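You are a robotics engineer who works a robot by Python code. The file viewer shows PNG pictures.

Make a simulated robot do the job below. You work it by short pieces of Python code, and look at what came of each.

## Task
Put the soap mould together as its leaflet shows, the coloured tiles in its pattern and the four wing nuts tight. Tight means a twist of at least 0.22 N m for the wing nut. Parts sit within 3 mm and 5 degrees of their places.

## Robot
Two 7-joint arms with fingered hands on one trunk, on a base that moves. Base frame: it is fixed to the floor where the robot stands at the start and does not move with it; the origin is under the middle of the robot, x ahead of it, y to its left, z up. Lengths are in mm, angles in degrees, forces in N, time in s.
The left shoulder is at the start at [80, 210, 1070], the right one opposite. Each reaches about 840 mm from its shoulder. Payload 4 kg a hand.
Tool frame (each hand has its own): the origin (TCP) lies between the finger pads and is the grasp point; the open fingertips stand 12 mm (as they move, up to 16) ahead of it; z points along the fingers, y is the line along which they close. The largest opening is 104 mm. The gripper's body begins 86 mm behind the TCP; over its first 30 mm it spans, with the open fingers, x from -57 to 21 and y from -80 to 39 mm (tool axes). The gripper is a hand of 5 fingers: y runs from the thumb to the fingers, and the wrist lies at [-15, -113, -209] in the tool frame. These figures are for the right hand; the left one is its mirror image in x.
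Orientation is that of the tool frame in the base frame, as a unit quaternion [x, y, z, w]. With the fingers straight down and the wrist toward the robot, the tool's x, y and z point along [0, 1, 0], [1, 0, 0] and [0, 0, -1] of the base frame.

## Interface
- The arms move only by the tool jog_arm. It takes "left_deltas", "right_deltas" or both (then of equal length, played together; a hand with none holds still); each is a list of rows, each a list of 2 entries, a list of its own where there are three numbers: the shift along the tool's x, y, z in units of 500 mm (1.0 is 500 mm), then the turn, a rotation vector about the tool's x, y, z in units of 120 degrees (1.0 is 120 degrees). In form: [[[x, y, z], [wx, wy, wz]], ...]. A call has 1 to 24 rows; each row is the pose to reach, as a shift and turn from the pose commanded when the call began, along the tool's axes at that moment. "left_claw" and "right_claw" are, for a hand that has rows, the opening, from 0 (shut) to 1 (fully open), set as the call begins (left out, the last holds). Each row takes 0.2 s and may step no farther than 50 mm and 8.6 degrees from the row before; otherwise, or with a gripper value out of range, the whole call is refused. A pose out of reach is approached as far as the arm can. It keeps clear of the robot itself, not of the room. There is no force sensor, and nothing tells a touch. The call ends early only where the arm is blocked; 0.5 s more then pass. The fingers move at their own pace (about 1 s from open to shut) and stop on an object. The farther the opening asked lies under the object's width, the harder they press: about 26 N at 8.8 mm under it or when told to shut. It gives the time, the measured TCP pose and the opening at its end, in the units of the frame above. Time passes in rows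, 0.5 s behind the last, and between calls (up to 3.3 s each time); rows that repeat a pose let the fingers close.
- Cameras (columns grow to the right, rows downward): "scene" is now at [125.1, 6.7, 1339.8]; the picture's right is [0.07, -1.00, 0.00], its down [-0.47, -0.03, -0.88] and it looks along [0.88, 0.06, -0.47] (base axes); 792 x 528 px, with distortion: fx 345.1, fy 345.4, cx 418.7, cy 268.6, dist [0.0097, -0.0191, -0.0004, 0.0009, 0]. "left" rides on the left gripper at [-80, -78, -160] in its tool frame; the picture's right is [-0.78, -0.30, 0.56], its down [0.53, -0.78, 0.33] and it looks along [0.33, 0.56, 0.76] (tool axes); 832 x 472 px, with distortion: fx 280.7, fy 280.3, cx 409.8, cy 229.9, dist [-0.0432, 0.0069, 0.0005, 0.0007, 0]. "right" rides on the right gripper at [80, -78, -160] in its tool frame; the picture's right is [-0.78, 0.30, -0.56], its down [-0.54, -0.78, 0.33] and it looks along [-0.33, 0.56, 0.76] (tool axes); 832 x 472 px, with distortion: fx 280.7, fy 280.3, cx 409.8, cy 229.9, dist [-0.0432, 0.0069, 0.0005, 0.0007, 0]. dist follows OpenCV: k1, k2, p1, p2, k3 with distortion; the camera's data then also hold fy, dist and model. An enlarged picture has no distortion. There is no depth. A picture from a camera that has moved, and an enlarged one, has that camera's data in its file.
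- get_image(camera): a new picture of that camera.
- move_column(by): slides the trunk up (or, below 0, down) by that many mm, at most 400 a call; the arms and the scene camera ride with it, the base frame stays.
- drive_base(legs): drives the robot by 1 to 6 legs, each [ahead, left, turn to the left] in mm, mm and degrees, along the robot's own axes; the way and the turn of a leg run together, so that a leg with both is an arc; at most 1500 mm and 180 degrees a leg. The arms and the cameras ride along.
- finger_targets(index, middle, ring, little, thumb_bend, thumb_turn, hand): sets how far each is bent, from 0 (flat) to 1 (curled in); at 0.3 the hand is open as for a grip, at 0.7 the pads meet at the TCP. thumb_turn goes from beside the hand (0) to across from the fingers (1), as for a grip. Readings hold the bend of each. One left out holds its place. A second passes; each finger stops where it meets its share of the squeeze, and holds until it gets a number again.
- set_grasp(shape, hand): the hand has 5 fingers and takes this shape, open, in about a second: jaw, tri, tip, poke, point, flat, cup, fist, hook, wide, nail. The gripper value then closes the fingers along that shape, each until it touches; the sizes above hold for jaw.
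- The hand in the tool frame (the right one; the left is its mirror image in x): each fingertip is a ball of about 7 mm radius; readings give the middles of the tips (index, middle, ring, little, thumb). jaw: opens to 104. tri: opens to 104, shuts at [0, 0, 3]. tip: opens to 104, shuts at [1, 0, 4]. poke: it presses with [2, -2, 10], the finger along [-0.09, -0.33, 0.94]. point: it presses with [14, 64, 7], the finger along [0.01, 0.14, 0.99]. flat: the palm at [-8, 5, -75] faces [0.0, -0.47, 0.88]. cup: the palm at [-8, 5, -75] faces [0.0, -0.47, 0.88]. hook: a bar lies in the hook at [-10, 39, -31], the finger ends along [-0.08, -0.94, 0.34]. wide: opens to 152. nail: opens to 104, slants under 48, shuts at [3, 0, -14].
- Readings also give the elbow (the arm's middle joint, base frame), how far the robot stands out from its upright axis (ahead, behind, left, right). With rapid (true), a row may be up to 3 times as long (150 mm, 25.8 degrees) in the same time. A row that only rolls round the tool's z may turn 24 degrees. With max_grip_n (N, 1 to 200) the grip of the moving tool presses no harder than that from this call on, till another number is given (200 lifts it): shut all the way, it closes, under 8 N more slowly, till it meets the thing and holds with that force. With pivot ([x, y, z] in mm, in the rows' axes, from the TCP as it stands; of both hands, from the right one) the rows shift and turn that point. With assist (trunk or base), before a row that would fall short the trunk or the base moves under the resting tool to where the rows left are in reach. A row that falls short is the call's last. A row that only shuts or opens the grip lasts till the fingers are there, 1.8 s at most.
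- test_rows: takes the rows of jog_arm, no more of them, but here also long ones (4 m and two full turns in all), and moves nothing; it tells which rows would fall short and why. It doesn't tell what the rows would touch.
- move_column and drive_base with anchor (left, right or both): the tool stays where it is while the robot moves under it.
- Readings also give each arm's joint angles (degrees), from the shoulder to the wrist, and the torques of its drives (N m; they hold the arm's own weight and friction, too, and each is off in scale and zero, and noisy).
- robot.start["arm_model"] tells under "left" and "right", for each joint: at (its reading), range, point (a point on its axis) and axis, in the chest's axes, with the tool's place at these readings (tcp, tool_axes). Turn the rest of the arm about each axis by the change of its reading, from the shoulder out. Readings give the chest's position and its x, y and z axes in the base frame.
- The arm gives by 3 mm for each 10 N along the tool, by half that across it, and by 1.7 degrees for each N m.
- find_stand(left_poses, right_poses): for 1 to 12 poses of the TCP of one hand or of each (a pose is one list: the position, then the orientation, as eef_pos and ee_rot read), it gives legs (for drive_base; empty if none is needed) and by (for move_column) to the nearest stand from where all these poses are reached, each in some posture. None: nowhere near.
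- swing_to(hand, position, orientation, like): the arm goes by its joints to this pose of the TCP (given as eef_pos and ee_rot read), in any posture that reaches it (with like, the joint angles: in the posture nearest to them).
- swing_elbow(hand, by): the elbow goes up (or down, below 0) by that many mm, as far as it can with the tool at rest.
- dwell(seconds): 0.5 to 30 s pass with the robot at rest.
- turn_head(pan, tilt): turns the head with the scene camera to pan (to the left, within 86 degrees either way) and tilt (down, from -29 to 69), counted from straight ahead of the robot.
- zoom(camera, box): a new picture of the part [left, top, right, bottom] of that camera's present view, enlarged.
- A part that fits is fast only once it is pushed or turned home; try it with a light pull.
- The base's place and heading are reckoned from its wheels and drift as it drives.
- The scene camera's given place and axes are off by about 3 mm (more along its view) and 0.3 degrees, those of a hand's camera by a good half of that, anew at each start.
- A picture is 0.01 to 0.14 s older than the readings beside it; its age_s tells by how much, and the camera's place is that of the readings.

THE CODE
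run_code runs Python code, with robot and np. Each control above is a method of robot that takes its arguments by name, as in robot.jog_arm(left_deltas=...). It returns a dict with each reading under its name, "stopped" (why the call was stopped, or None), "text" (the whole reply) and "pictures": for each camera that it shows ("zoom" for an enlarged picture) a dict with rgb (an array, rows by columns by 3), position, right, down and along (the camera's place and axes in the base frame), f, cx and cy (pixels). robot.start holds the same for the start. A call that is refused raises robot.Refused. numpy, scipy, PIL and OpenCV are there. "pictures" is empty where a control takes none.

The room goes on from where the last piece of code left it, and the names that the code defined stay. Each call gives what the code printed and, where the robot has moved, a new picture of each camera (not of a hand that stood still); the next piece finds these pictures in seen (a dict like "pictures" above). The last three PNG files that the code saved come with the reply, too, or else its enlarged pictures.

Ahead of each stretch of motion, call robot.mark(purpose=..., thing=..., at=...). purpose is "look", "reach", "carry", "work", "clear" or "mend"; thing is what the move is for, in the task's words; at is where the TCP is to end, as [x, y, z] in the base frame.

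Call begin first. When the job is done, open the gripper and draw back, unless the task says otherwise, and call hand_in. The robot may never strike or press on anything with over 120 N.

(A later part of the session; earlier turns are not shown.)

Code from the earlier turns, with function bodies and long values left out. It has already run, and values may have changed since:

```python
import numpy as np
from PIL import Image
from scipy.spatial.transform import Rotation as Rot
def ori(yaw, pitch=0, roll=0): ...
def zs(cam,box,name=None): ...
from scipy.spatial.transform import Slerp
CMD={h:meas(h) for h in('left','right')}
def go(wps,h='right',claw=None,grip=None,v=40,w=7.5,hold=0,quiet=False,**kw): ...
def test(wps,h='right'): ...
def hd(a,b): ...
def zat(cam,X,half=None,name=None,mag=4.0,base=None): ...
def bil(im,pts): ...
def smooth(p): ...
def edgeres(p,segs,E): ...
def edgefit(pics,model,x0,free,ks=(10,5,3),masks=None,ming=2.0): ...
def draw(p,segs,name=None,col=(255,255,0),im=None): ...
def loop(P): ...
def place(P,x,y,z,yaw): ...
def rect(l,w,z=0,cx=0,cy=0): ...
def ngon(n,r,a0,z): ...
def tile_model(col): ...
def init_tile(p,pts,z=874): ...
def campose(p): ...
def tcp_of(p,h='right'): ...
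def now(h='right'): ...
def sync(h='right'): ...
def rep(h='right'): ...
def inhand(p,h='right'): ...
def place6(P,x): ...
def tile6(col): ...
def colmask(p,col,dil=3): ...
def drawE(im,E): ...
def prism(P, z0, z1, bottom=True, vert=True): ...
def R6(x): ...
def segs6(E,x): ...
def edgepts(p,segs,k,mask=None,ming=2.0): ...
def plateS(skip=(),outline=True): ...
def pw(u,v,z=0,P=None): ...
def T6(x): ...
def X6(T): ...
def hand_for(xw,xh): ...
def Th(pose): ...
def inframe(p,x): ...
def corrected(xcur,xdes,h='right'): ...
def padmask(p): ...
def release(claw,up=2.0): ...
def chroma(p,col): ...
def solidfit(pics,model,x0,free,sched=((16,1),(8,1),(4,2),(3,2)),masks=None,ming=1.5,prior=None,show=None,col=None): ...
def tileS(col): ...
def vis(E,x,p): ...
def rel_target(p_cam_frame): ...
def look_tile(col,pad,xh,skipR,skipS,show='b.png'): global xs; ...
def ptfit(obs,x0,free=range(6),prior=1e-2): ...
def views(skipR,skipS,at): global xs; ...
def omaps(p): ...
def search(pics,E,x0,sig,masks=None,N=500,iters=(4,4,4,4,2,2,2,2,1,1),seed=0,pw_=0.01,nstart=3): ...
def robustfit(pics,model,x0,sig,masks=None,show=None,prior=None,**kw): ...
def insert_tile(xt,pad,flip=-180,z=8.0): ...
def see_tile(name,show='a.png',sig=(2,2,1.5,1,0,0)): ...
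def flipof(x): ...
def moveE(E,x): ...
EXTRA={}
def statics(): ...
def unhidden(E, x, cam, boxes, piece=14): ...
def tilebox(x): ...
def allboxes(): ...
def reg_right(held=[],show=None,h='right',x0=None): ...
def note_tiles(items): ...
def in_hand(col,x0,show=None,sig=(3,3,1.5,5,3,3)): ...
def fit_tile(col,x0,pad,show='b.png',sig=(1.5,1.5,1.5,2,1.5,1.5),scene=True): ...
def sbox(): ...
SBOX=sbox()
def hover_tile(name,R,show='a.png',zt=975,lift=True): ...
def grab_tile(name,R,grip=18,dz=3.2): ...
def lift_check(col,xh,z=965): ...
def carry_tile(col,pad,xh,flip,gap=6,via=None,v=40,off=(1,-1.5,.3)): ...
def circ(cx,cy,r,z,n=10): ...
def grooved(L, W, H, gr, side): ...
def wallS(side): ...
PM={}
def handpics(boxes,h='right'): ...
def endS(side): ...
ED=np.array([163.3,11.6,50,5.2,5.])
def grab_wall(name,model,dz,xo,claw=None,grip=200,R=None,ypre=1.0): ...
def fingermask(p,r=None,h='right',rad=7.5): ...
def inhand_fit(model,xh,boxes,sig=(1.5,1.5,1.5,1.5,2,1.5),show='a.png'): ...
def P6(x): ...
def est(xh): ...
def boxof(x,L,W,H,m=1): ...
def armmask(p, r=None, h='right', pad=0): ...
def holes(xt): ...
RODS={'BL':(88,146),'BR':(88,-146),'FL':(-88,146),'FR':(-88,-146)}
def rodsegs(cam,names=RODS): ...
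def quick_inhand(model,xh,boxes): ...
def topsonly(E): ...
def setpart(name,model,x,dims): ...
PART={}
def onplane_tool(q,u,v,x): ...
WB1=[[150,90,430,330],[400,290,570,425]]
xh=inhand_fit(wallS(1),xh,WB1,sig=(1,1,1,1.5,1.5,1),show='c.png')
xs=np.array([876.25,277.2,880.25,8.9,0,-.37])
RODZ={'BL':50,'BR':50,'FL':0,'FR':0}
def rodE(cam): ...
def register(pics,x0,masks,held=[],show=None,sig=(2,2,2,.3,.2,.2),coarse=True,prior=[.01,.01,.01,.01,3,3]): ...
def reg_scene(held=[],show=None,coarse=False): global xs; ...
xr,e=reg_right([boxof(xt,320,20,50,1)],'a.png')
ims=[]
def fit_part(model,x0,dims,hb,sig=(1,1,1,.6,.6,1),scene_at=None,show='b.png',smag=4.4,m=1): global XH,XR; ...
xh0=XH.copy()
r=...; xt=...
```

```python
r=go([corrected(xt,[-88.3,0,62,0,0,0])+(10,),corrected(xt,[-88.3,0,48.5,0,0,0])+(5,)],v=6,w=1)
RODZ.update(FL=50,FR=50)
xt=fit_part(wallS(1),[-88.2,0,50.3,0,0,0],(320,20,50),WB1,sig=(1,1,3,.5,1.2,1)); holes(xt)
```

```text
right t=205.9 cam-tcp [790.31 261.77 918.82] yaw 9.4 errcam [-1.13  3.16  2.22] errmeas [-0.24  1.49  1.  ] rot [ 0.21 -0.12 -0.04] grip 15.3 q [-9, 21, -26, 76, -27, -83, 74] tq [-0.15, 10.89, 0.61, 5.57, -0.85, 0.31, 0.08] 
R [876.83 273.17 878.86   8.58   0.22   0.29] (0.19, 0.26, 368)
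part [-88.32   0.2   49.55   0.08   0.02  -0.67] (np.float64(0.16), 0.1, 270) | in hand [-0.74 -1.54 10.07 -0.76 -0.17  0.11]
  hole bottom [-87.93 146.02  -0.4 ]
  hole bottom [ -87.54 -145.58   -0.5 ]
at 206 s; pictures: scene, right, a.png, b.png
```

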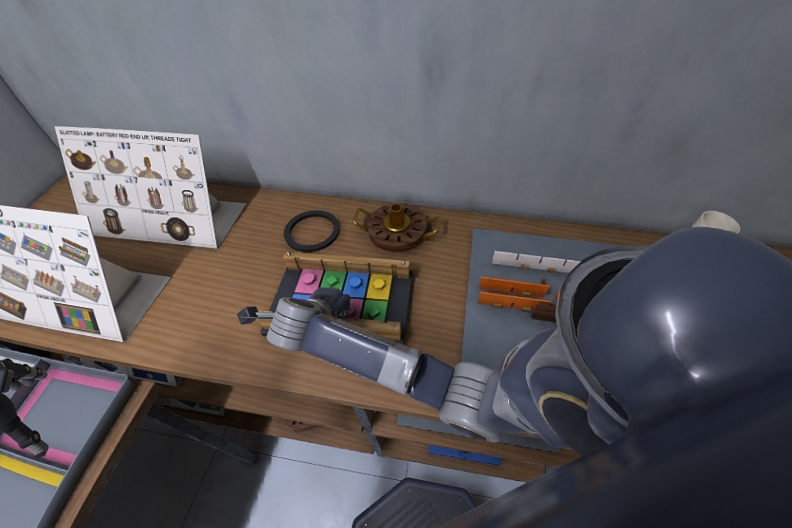

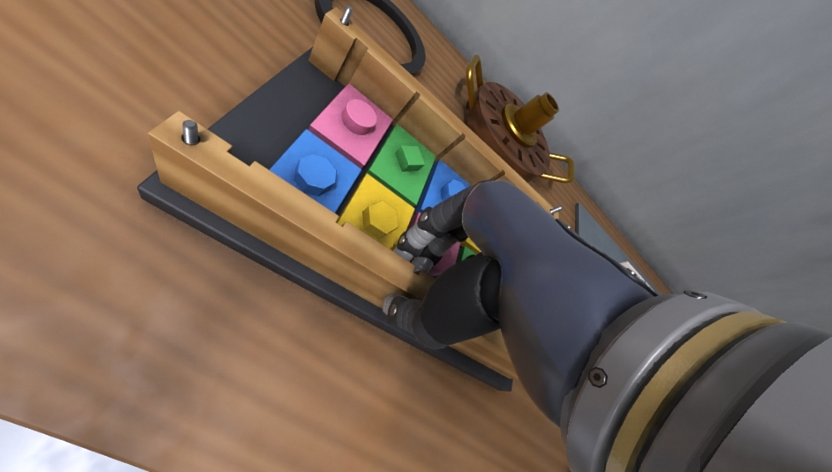

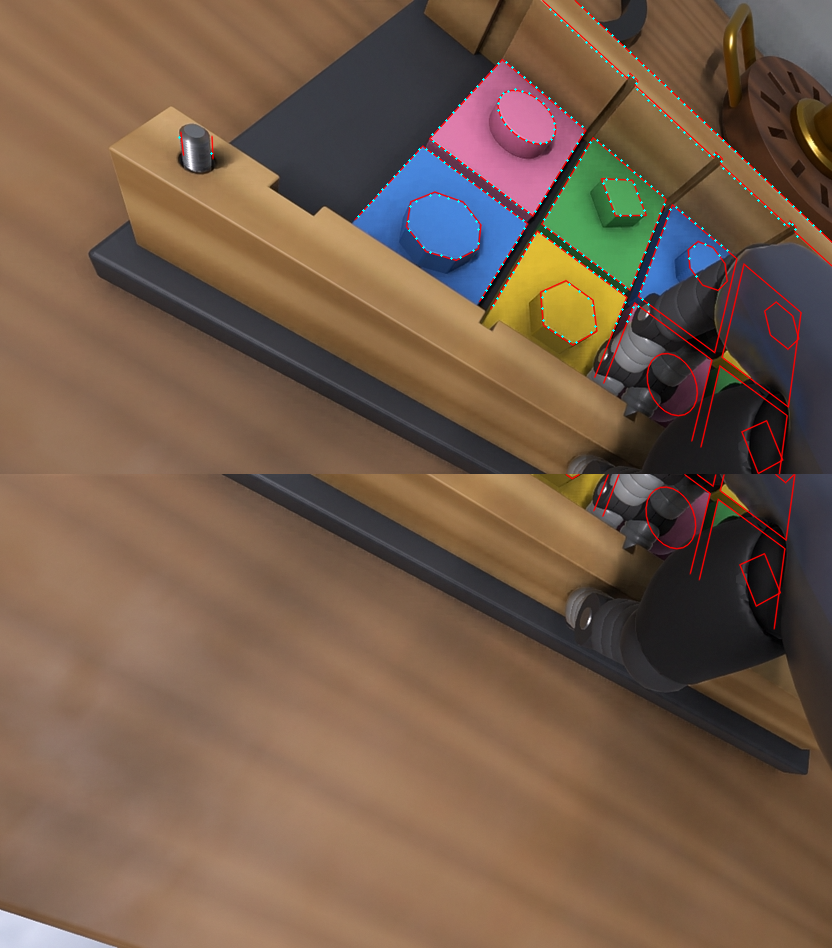

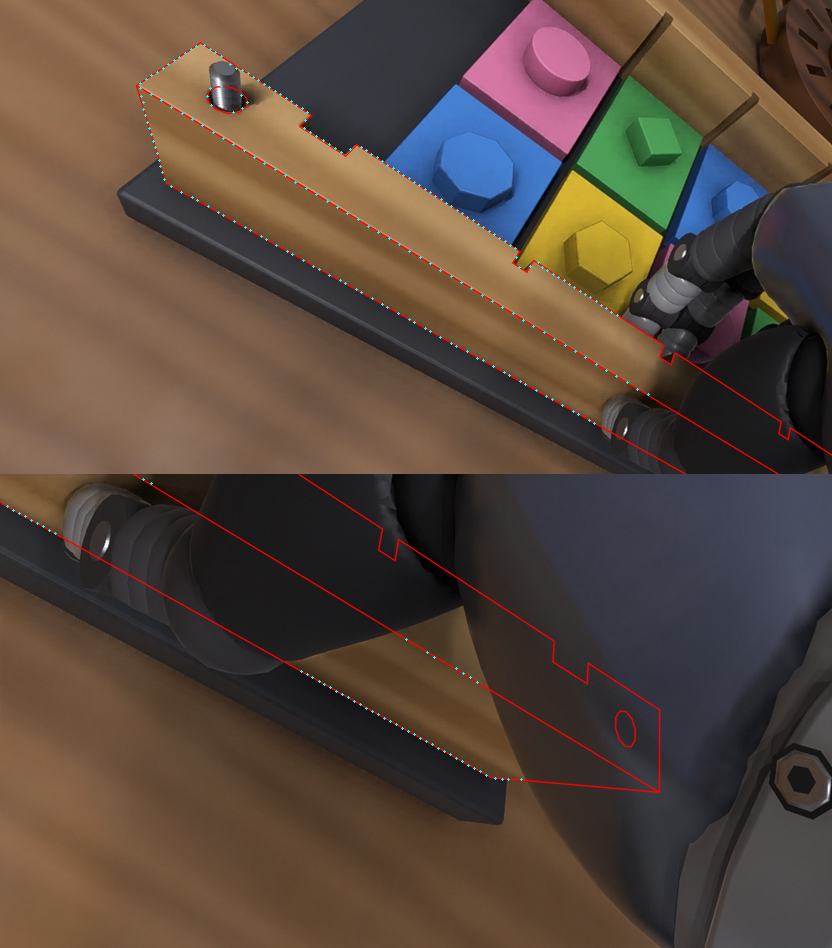

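```python
setpart('front',wallS(1),[-88,.2,50,0,0,0],(320,20,50))
def move_hover(name,thing,claw,R=None,dz=23,zt=975,via=None):
    x=PM[name]; R=ori(x[3]) if R is None else R; p=np.r_[x[:2],x[2]+dz]+[.7,-1.5,0]
    robot.mark(purpose='reach',thing=thing,at=[round(x[0]),round(x[1]),round(x[2]-10)])
    c,Rc=CMD['right']; sl=Slerp([0,1],Rot.from_matrix([Rc,R]))
    go([(np.r_[c[:2],c[2]+32],Rc,20)],quiet=True) if False else None
    w=[(c+[0,0,30],Rc,20),(np.r_[c[:2]+.04*(p-c)[:2],zt-8],sl(.05).as_matrix()),(np.r_[(c+p)[:2]/2 if via is None else via,zt],sl(.55).as_matrix()),(np.r_[p[:2]+.05*(c-p)[:2],zt-12],R),(p,R,20)]
    test(w); return go(w,v=48,w=8.3,claw=claw)
robot.mark(purpose='clear',thing='front long wall',at=[790,262,970])
release(.28,1)
r=move_hover('endB','right end wall',None,via=(850,0))
EB=[[250,170,470,320],[400,280,540,380]]
ps,ms=handpics(EB); x,e=robustfit(ps,endS(1),PM['endB'],(2,2,1,.7,0,0),ms,'a.png',nstart=2); print(x,e); PM['endB']=x
P=zs('right',[300,110,500,240]); xa_,e=robustfit([P],endS(-1),[952.5,-272.2,917,3.5,0,0],(2,2,1,1,0,0),[fingermask(P)],'c.png',nstart=2); print(xa_,e); PM['endA']=xa_
xs_,e=reg_scene(show='b.png'); print(xs_,e)
```

```text
every row is in reach
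right fingertips at the last pose, as now bent (base frame): [[855.0, -278.0, 935.0], [855.0, -295.0, 935.0], [827.0, -311.0, 995.0], [827.0, -323.0, 1001.0], [812.0, -287.0, 936.0]]
right t=211.3 cam-tcp [ 835.36 -285.4   940.14] yaw 1.5 errcam [0.59 1.45 0.84] errmeas [0.03 1.65 1.39] rot [ 0.16 -0.12  0.27] grip 27.7 q [16, -34, 56, 112, 41, -56, -22] tq [0.28, -1.94, 2.07, 6.44, 0.02, 0.75, 0.09] 
[ 834.34 -286.38  916.36    1.17    0.      0.  ] (np.float64(0.25), 0.2, 225)
[ 952.54 -272.39  917.35    2.98    0.     -0.  ] (np.float64(0.42), 0.47, 231)
[876.49 277.28 880.13   8.97   0.01  -0.2 ] (0.0, 0.31, 777)
at 211 s; pictures: scene, right, a.png, c.png, b.png
```

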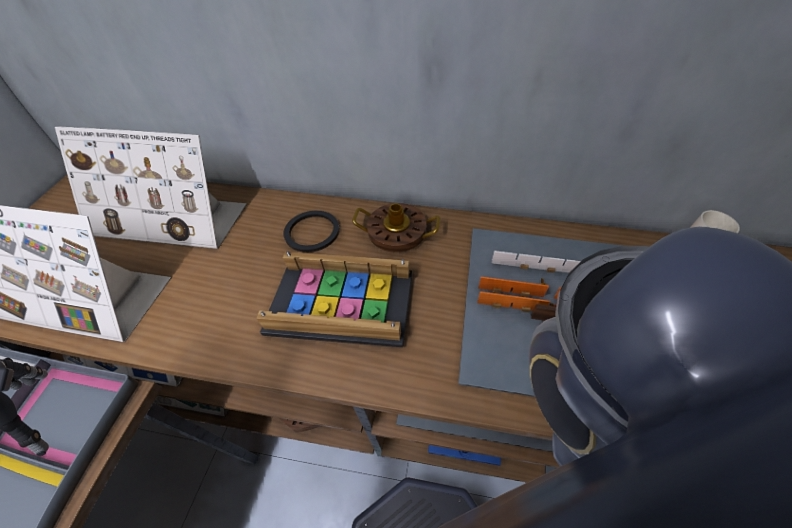

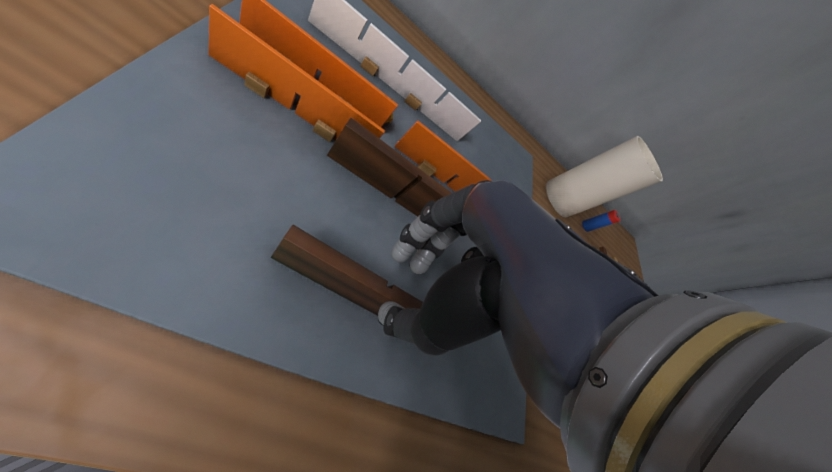

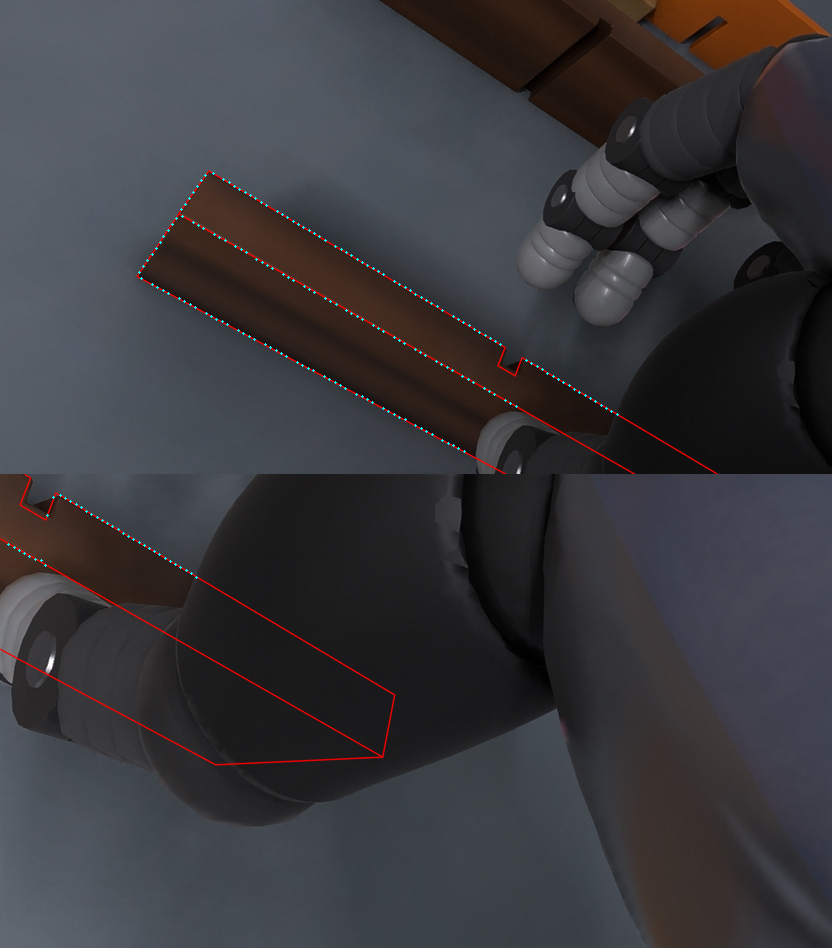

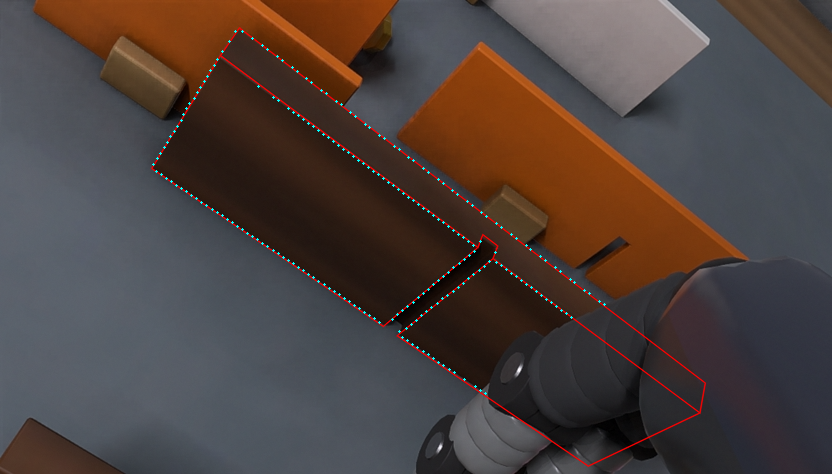

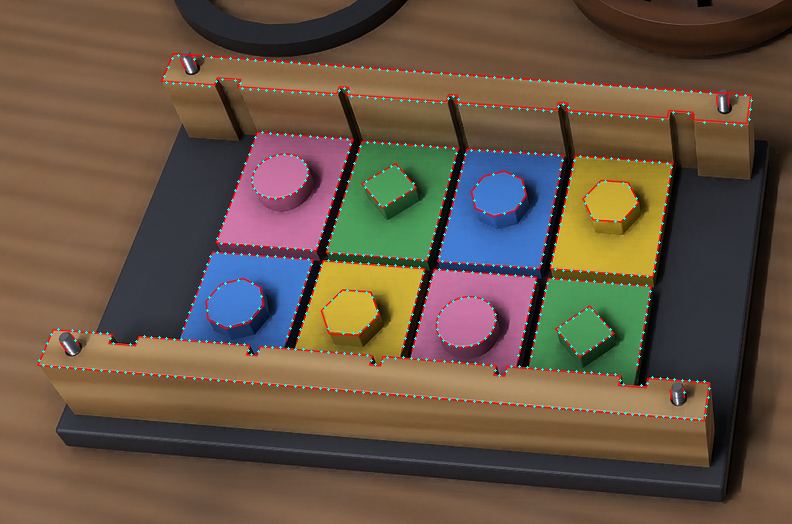

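```python
def carry_part(xh,goal,via=None,zt=985,v=42,off=(1,-1.5,0),lift=70):
    p,R=hand_for(P6(goal),xh); p=p+off
    c,Rc=CMD['right']; sl=Slerp([0,1],Rot.from_matrix([Rc,R]))
    w=[(c+[0,0,8],Rc,6),(c+[0,0,lift],Rc,28),(np.r_[c[:2]+.06*(p-c)[:2],zt+3],sl(.05).as_matrix()),(np.r_[(c+p)[:2]/2 if via is None else via,zt+12],sl(.55).as_matrix()),(np.r_[p[:2]+.04*(c-p)[:2],max(zt+8,p[2]+10)],R),(p,R,12)]
    test(w); r=go(w,v=v,w=7); print(r['right_fingertips']); return r
xh=grab_wall('endB',endS(1),10,0.3,grip=10,ypre=0,claw=.22)
robot.mark(purpose='carry',thing='right end wall',at=[896,150,919])
r=carry_part(xh,[0,-123.7,106,90,0,0],via=(900,-70))
EB=[[240,150,470,320]]
xh=inhand_fit(endS(1),xh,EB,sig=(1,1,1,2,1.5,1.5),show='c.png')
xt=fit_part(endS(1),est(xh),(164,12,50),EB,scene_at=[(0,-123,70)],smag=5.5)
```

```text
right t=212.5 cam-tcp [ 833.89 -287.44  904.82] yaw 1.1 errcam [ 0.15  0.09 -0.71] errmeas [ 0.36  0.53 -1.13] rot [ 0.18  0.03 -0.03] grip 23.7 q [17, -34, 52, 106, 41, -50, -25] tq [-0.49, -1.76, 2.43, 6.38, 0.14, 0.69, 0.02] 
right t=213.8 cam-tcp [ 833.36 -287.11  905.38] yaw 1.1 errcam [-0.38  0.42 -0.14] errmeas [ 0.66  2.33 -0.93] rot [ 0.11 -0.02 -0.08] grip 8.4 q [18, -34, 52, 106, 40, -50, -24] tq [-0.06, -2.09, 2.08, 5.98, 0.17, 0.77, -0.01] 
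[[8.6, 9.4, 4.7], [-9.6, 8.4, 4.5], [-24.8, -7.0, -57.1], [-37.1, -8.7, -62.8], [0.0, -14.8, 3.3]] [ 0.46  1.09 11.54  0.03 -0.18 -0.03]
every row is in reach
right fingertips at the last pose, as now bent (base frame): [[887.0, 157.0, 969.0], [905.0, 160.0, 969.0], [923.0, 146.0, 1030.0], [935.0, 147.0, 1036.0], [899.0, 136.0, 970.0]]
right t=219.6 cam-tcp [896.72 149.86 972.45] yaw 98.4 errcam [-1.24  1.18 -0.8 ] errmeas [-1.46  0.92 -1.15] rot [ 0.   -0.11 -0.11] grip 7.2 q [24, 23, -4, 82, 36, -90, -64] tq [-0.26, 11.6, 0.61, 6.43, 0.62, 0.36, 0.01] 
[[8.6, 9.4, 4.7], [-8.1, 7.8, 4.0], [-25.9, -4.5, -66.3], [-37.1, -5.9, -71.0], [1.3, -13.1, 3.0]]
in hand [-0.45  0.72  8.79 -2.39  0.14  0.33] (np.float64(0.31), 0.08, 161)
R [877.61 273.97 877.63   8.63   0.28   0.44] (0.27, 0.2, 515)
S [876.53 277.25 880.08   9.02   0.01  -0.13] (0.0, 0.24, 665)
part [  -1.23 -127.32  107.84   87.33   -0.3     0.11] (np.float64(0.23), 0.21, 273) | in hand [-2.28  0.67 12.39 -2.47  0.09 -0.19]
at 220 s; pictures: scene, right, c.png, a.png, b.png
```

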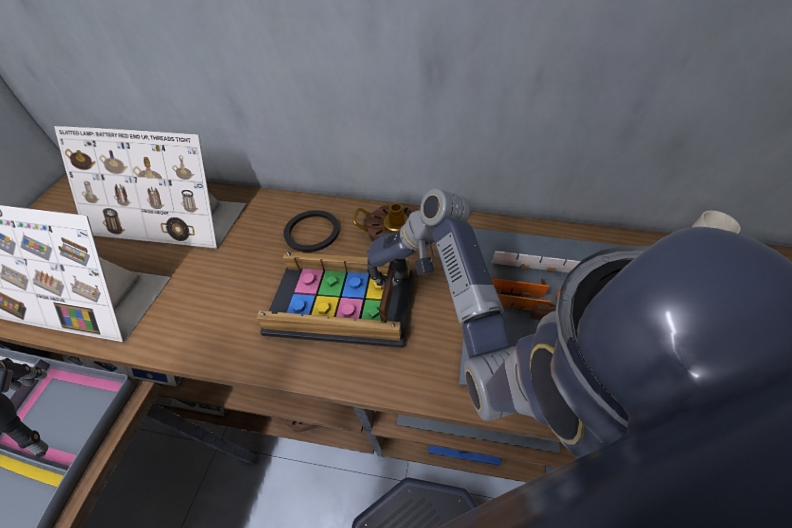

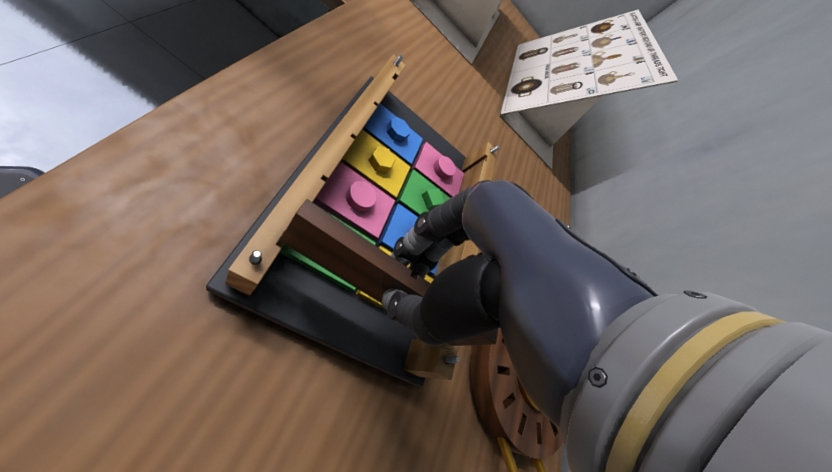

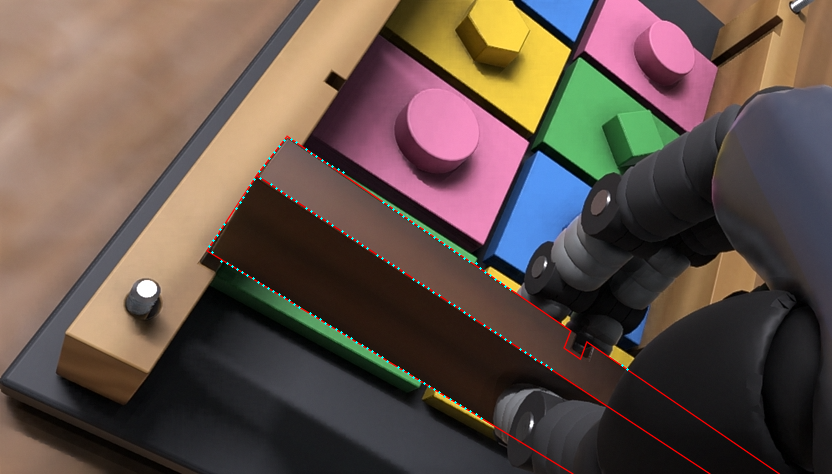

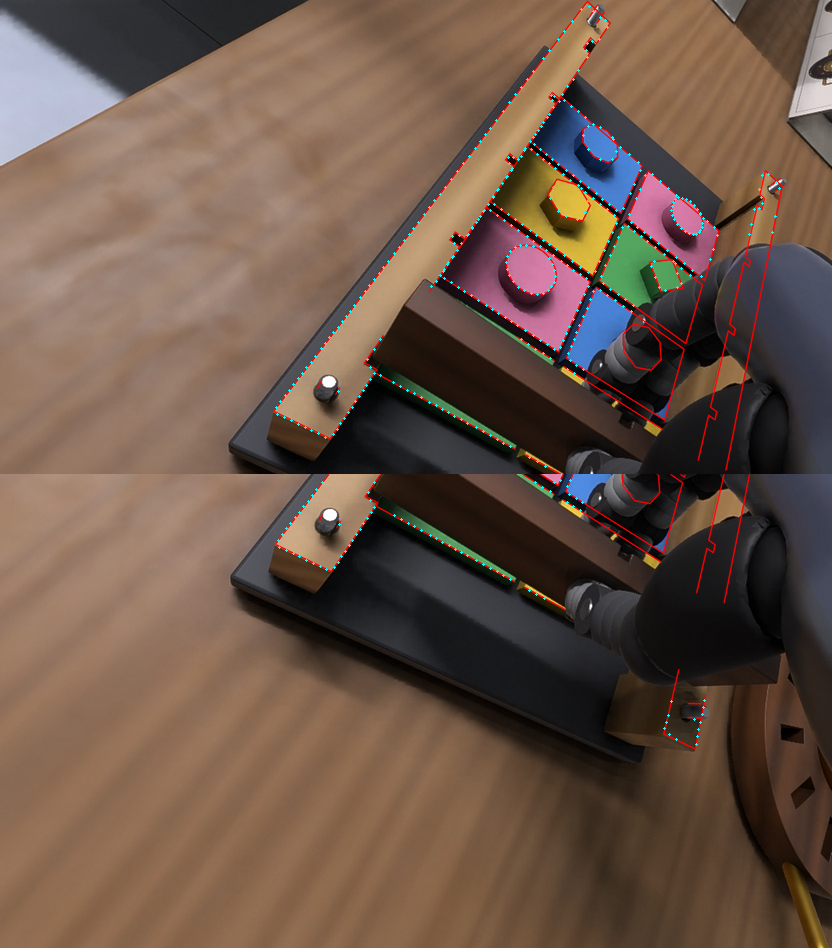

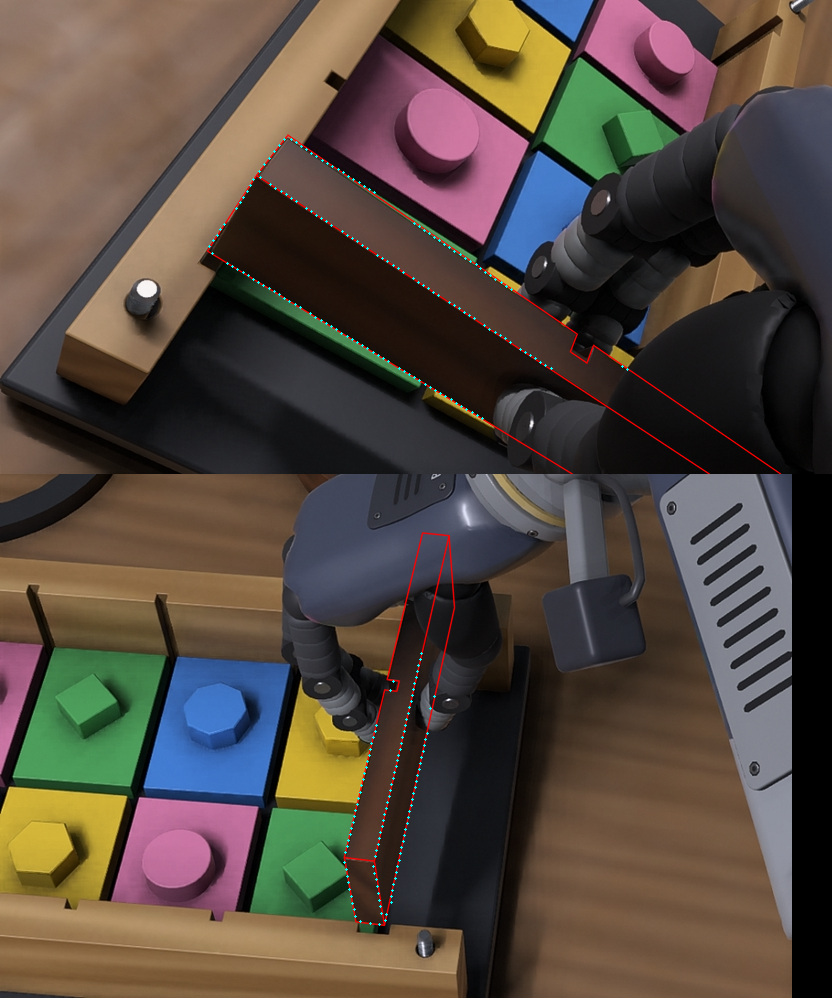

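```python
Ph=inframe(zs('right',[270,185,460,300]),XR); Pg=inframe(zs('right',[345,225,485,305]),XR); Ps=zat('scene',xs[:3]+R6(xs)@np.array([-20,-125,85.]),mag=6); msk=armmask(Ps,pad=-4); Ps=inframe(Ps,xs)
x,e,n=solidfit([Ph,Ps],endS(1),np.r_[xt,ED],[0,1,2,3,4,5,7,8],sched=((4,2),(3,2)),masks=[fingermask(Ph,rad=6.5),msk],show='b.png',prior=[.05]*11); print(x,e)
draw(Pg,segs6(endS(1)(x),x),'a.png',(0,255,0))
G=np.linalg.inv(T6(x[:6]))
Image.fromarray(np.clip(Pg['rgb']*2.2,0,255).astype(np.uint8)).save('c.png')
```

```text
[  -1.24 -127.43  108.01   87.02   -1.02    0.39  163.3    11.27   49.76    5.2     5.  ] 0.18
at 220 s; pictures: b.png, a.png, c.png
```

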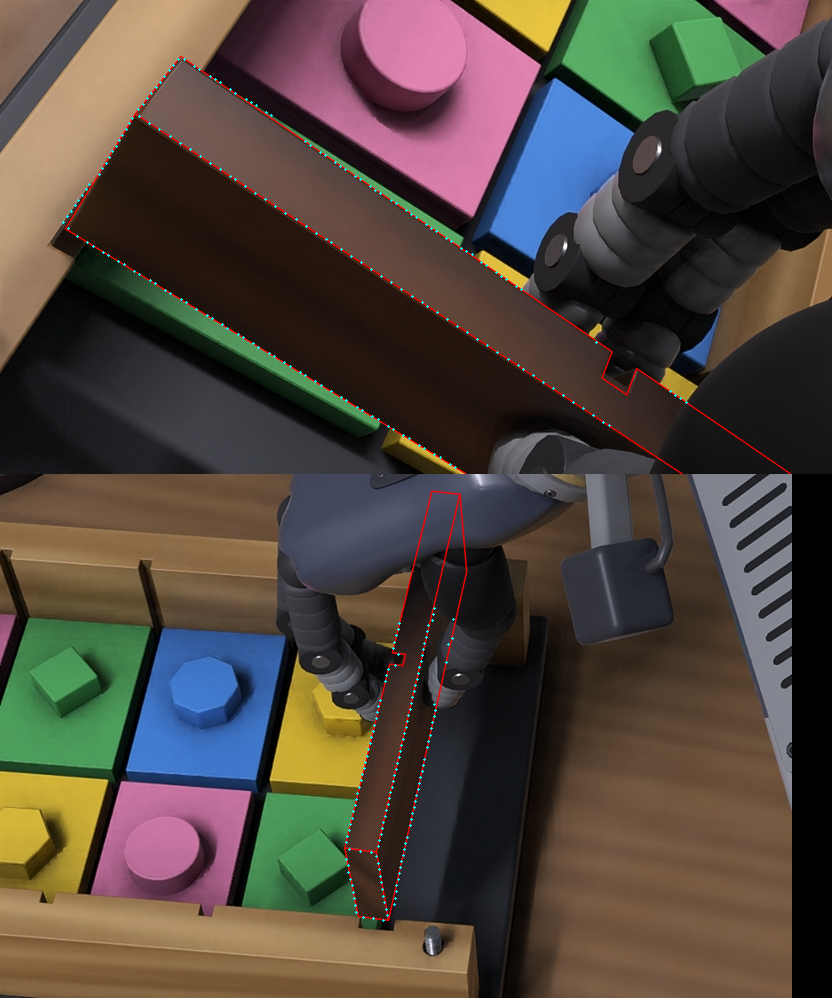

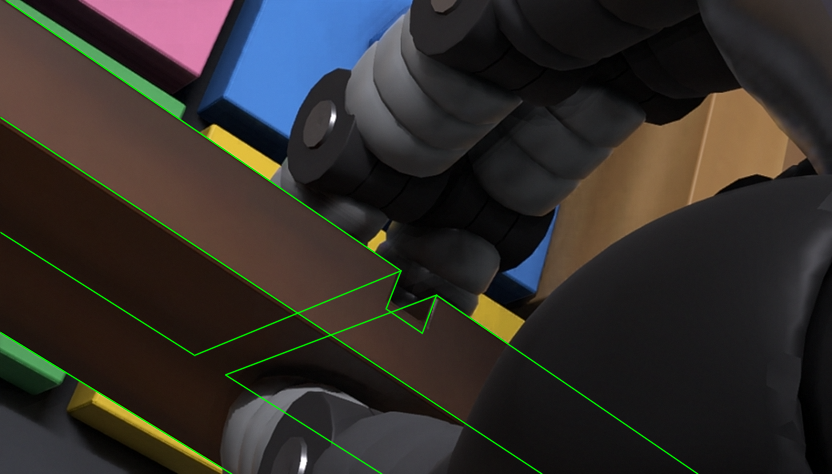

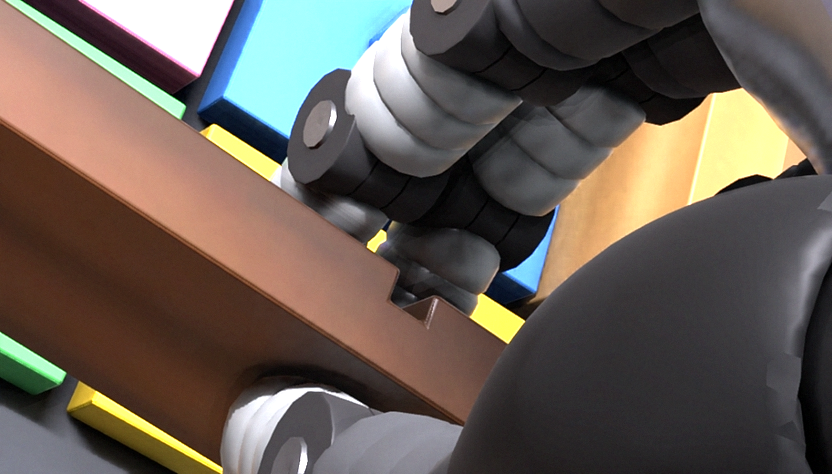

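```python
import inspect
ED[1]=11.3; ED[2]=49.8
goal=[0,-123.7,102.5,90,0,0]
p,R=corrected(x[:6]*np.array([1,1,1,1,.5,.5]),goal); print(p,CMD['right'][0])
robot.mark(purpose='carry',thing='end wall',at=[round(v) for v in p-[0,0,54]])
go([(p,R,3)],w=2)
xt=fit_part(endS(1),goal,(164,12,50),EB,scene_at=[(0,-123,70)],smag=5.5)
```

```text
[898.39 152.72 967.72] [897.96 148.68 973.25]
right t=220.5 cam-tcp [899.81 153.32 967.78] yaw 101.3 errcam [1.42 0.6  0.06] errmeas [-0.29  1.38 -0.72] rot [ 0.11 -0.07 -0.23] grip 7.2 q [24, 24, -4, 79, 37, -90, -67] tq [-0.39, 12.2, 0.59, 6.17, 0.67, 0.3, 0.02] 
R [879.68 273.63 877.6    8.61   0.3    0.27] (0.24, 0.17, 475)
S [876.56 277.22 880.05   9.03   0.02  -0.09] (0.0, 0.25, 663)
part [   0.89 -123.87  103.28   89.93   -0.36    0.06] (np.float64(0.31), 0.13, 292) | in hand [-2.36  0.76 12.44 -2.76 -0.69  0.02]
at 221 s; pictures: scene, right, a.png, b.png
```

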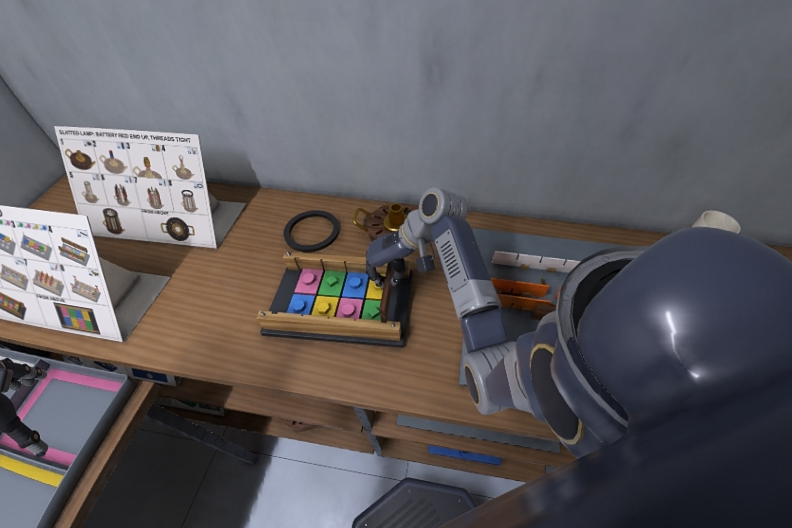

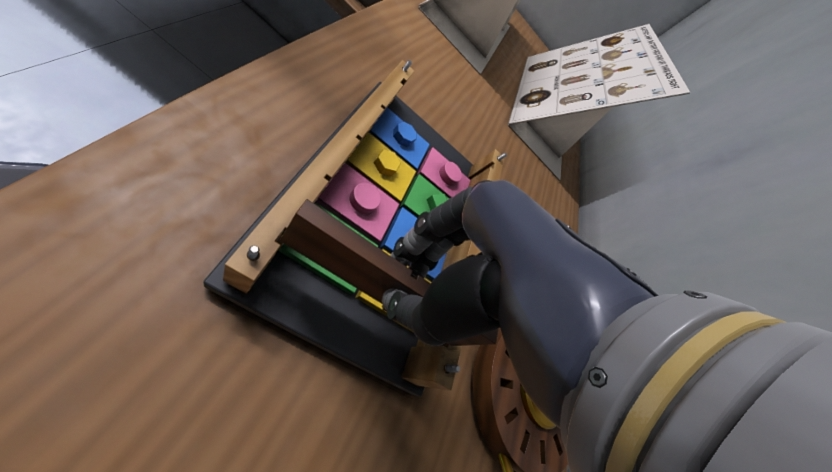

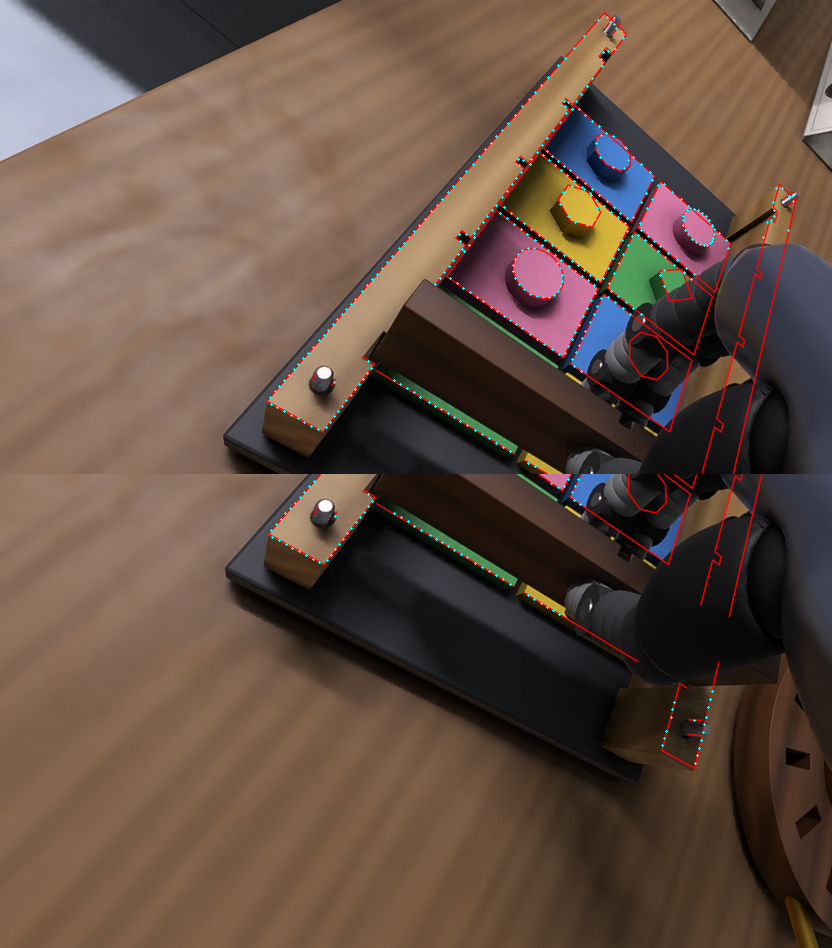

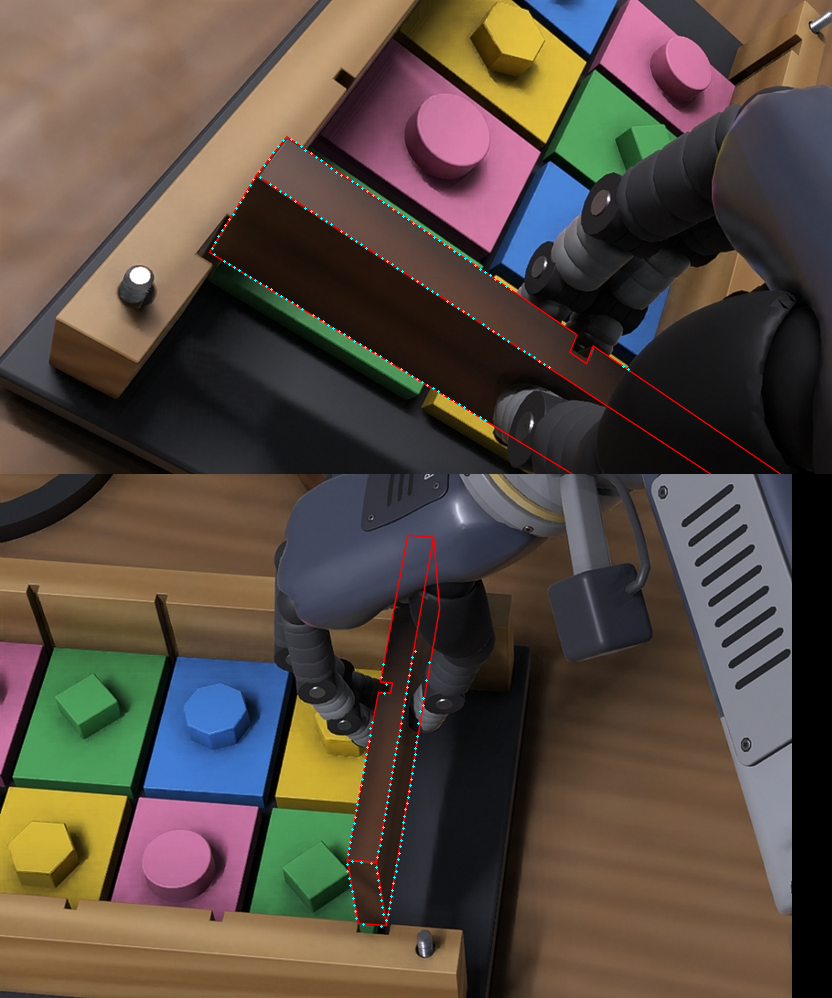

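```python
p,R=corrected(xt*np.array([1,1,1,1,.5,.5]),[0,-123.7,92,90,0,0])
go([(np.r_[p[:2],p[2]+10.5],R,3),(p,R,3.5)],w=2)
xt=fit_part(endS(1),[0,-123.7,92,90,0,0],(164,12,50),EB,scene_at=[(0,-123,60)],smag=5.5)
```

```text
right t=221.8 cam-tcp [897.52 153.17 956.96] yaw 101.6 errcam [0.08 0.41 0.52] errmeas [-0.74  0.24  0.06] rot [ 0.06 -0.2   0.03] grip 7.3 q [24, 24, -4, 78, 37, -89, -69] tq [-0.1, 11.0, 0.55, 6.09, 0.62, 0.32, 0.04] 
R [878.68 273.16 879.53   8.66   0.24   0.34] (0.23, 0.21, 448)
S [876.48 277.25 880.03   9.04   0.04  -0.07] (0.0, 0.22, 653)
part [  -2.3  -123.84   90.32   90.16   -7.54    0.39] (np.float64(0.12), 0.18, 282) | in hand [-2.58  2.6  12.36 -2.8  -7.86  0.37]
at 222 s; pictures: scene, right, a.png, b.png
```

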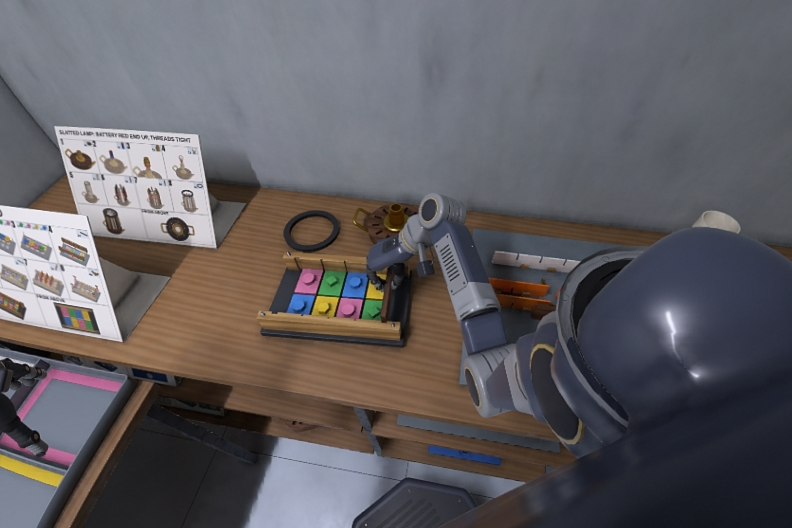

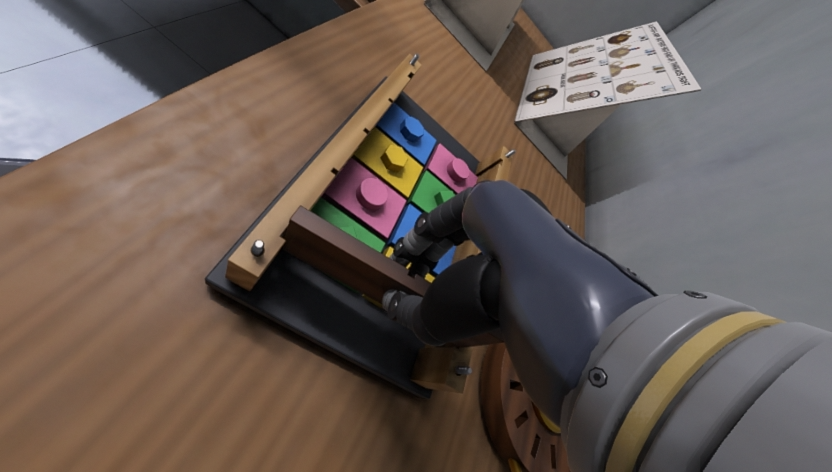

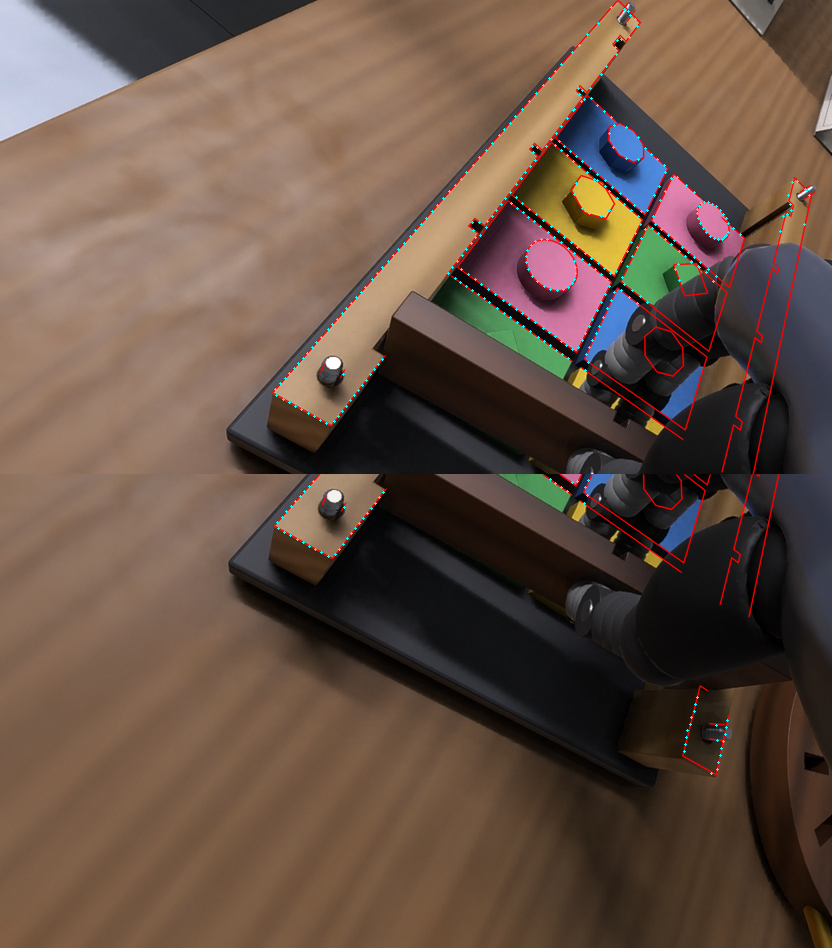

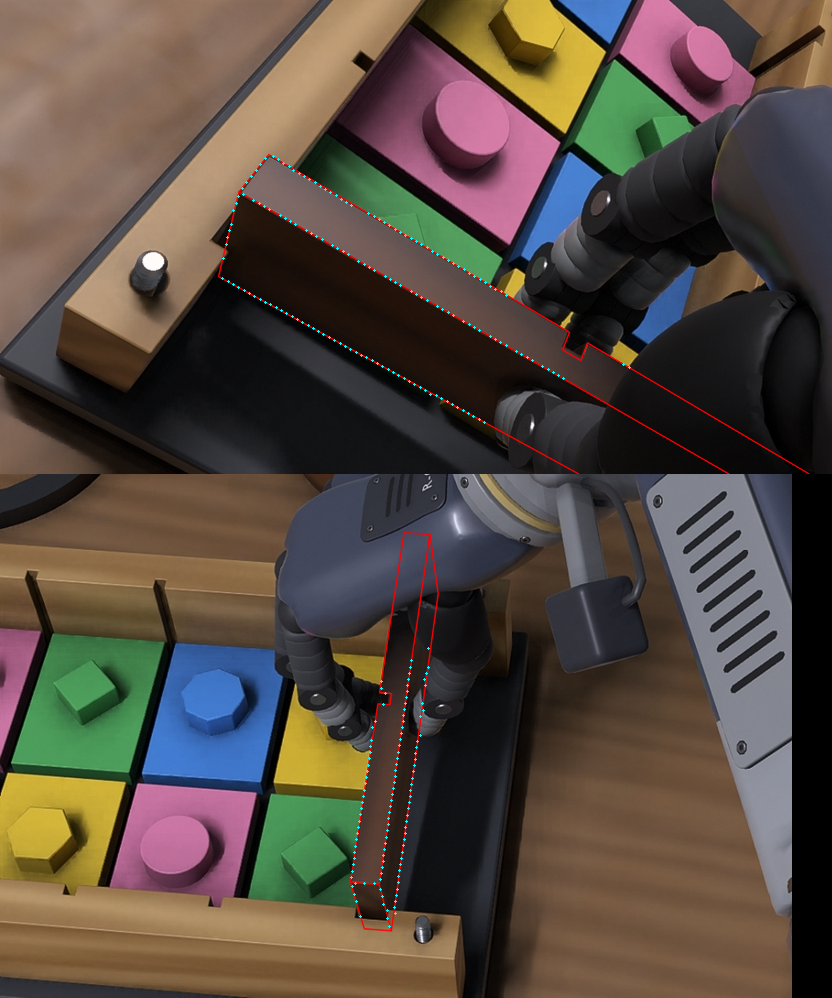

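```python
P=zs('right',[400,300,500,410],'c.png')
import PIL.Image as I
Pi=inframe(P,XR)
print(PART.keys(), PART)
```

```text
dict_keys(['back', 'front']) {'back': array([88. , -0.2, 50. ,  0. ,  0. ,  0. ]), 'front': array([-88. ,   0.2,  50. ,   0. ,   0. ,   0. ])}
at 222 s; pictures: c.png
```

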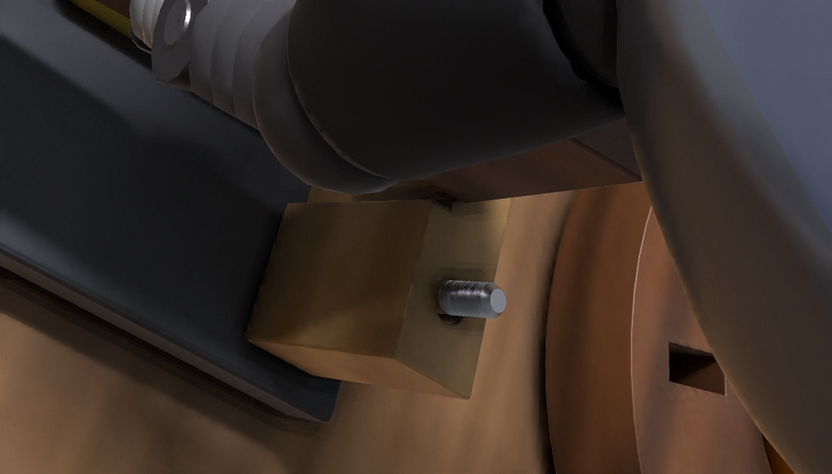

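```python
P=zs('right',[415,318,495,363])
Pi=inframe(P,XR)
xf=np.r_[xt]
im=draw(Pi,segs6(endS(1)(xf),xf),col=(255,0,0))
im=draw(Pi,segs6(EXTRA['back'],np.zeros(6)),col=(0,255,0),im=im)
g=(np.clip(P['rgb']/255.*2.2,0,1)**.9*255).astype(np.uint8)
Image.fromarray(np.vstack([g,im])).save('c.png')
print(place6([[-5.65,-81.65,-49.8],[5.65,-81.65,-49.8],[-5.65,81.65,-49.8],[-5.65,-81.65,0]],xt))
```

```text
[[  85.19 -129.5    51.7 ]
 [  85.16 -118.2    51.62]
 [ -76.7  -130.11   30.28]
 [  78.66 -129.19  101.07]]
at 222 s; pictures: c.png
```

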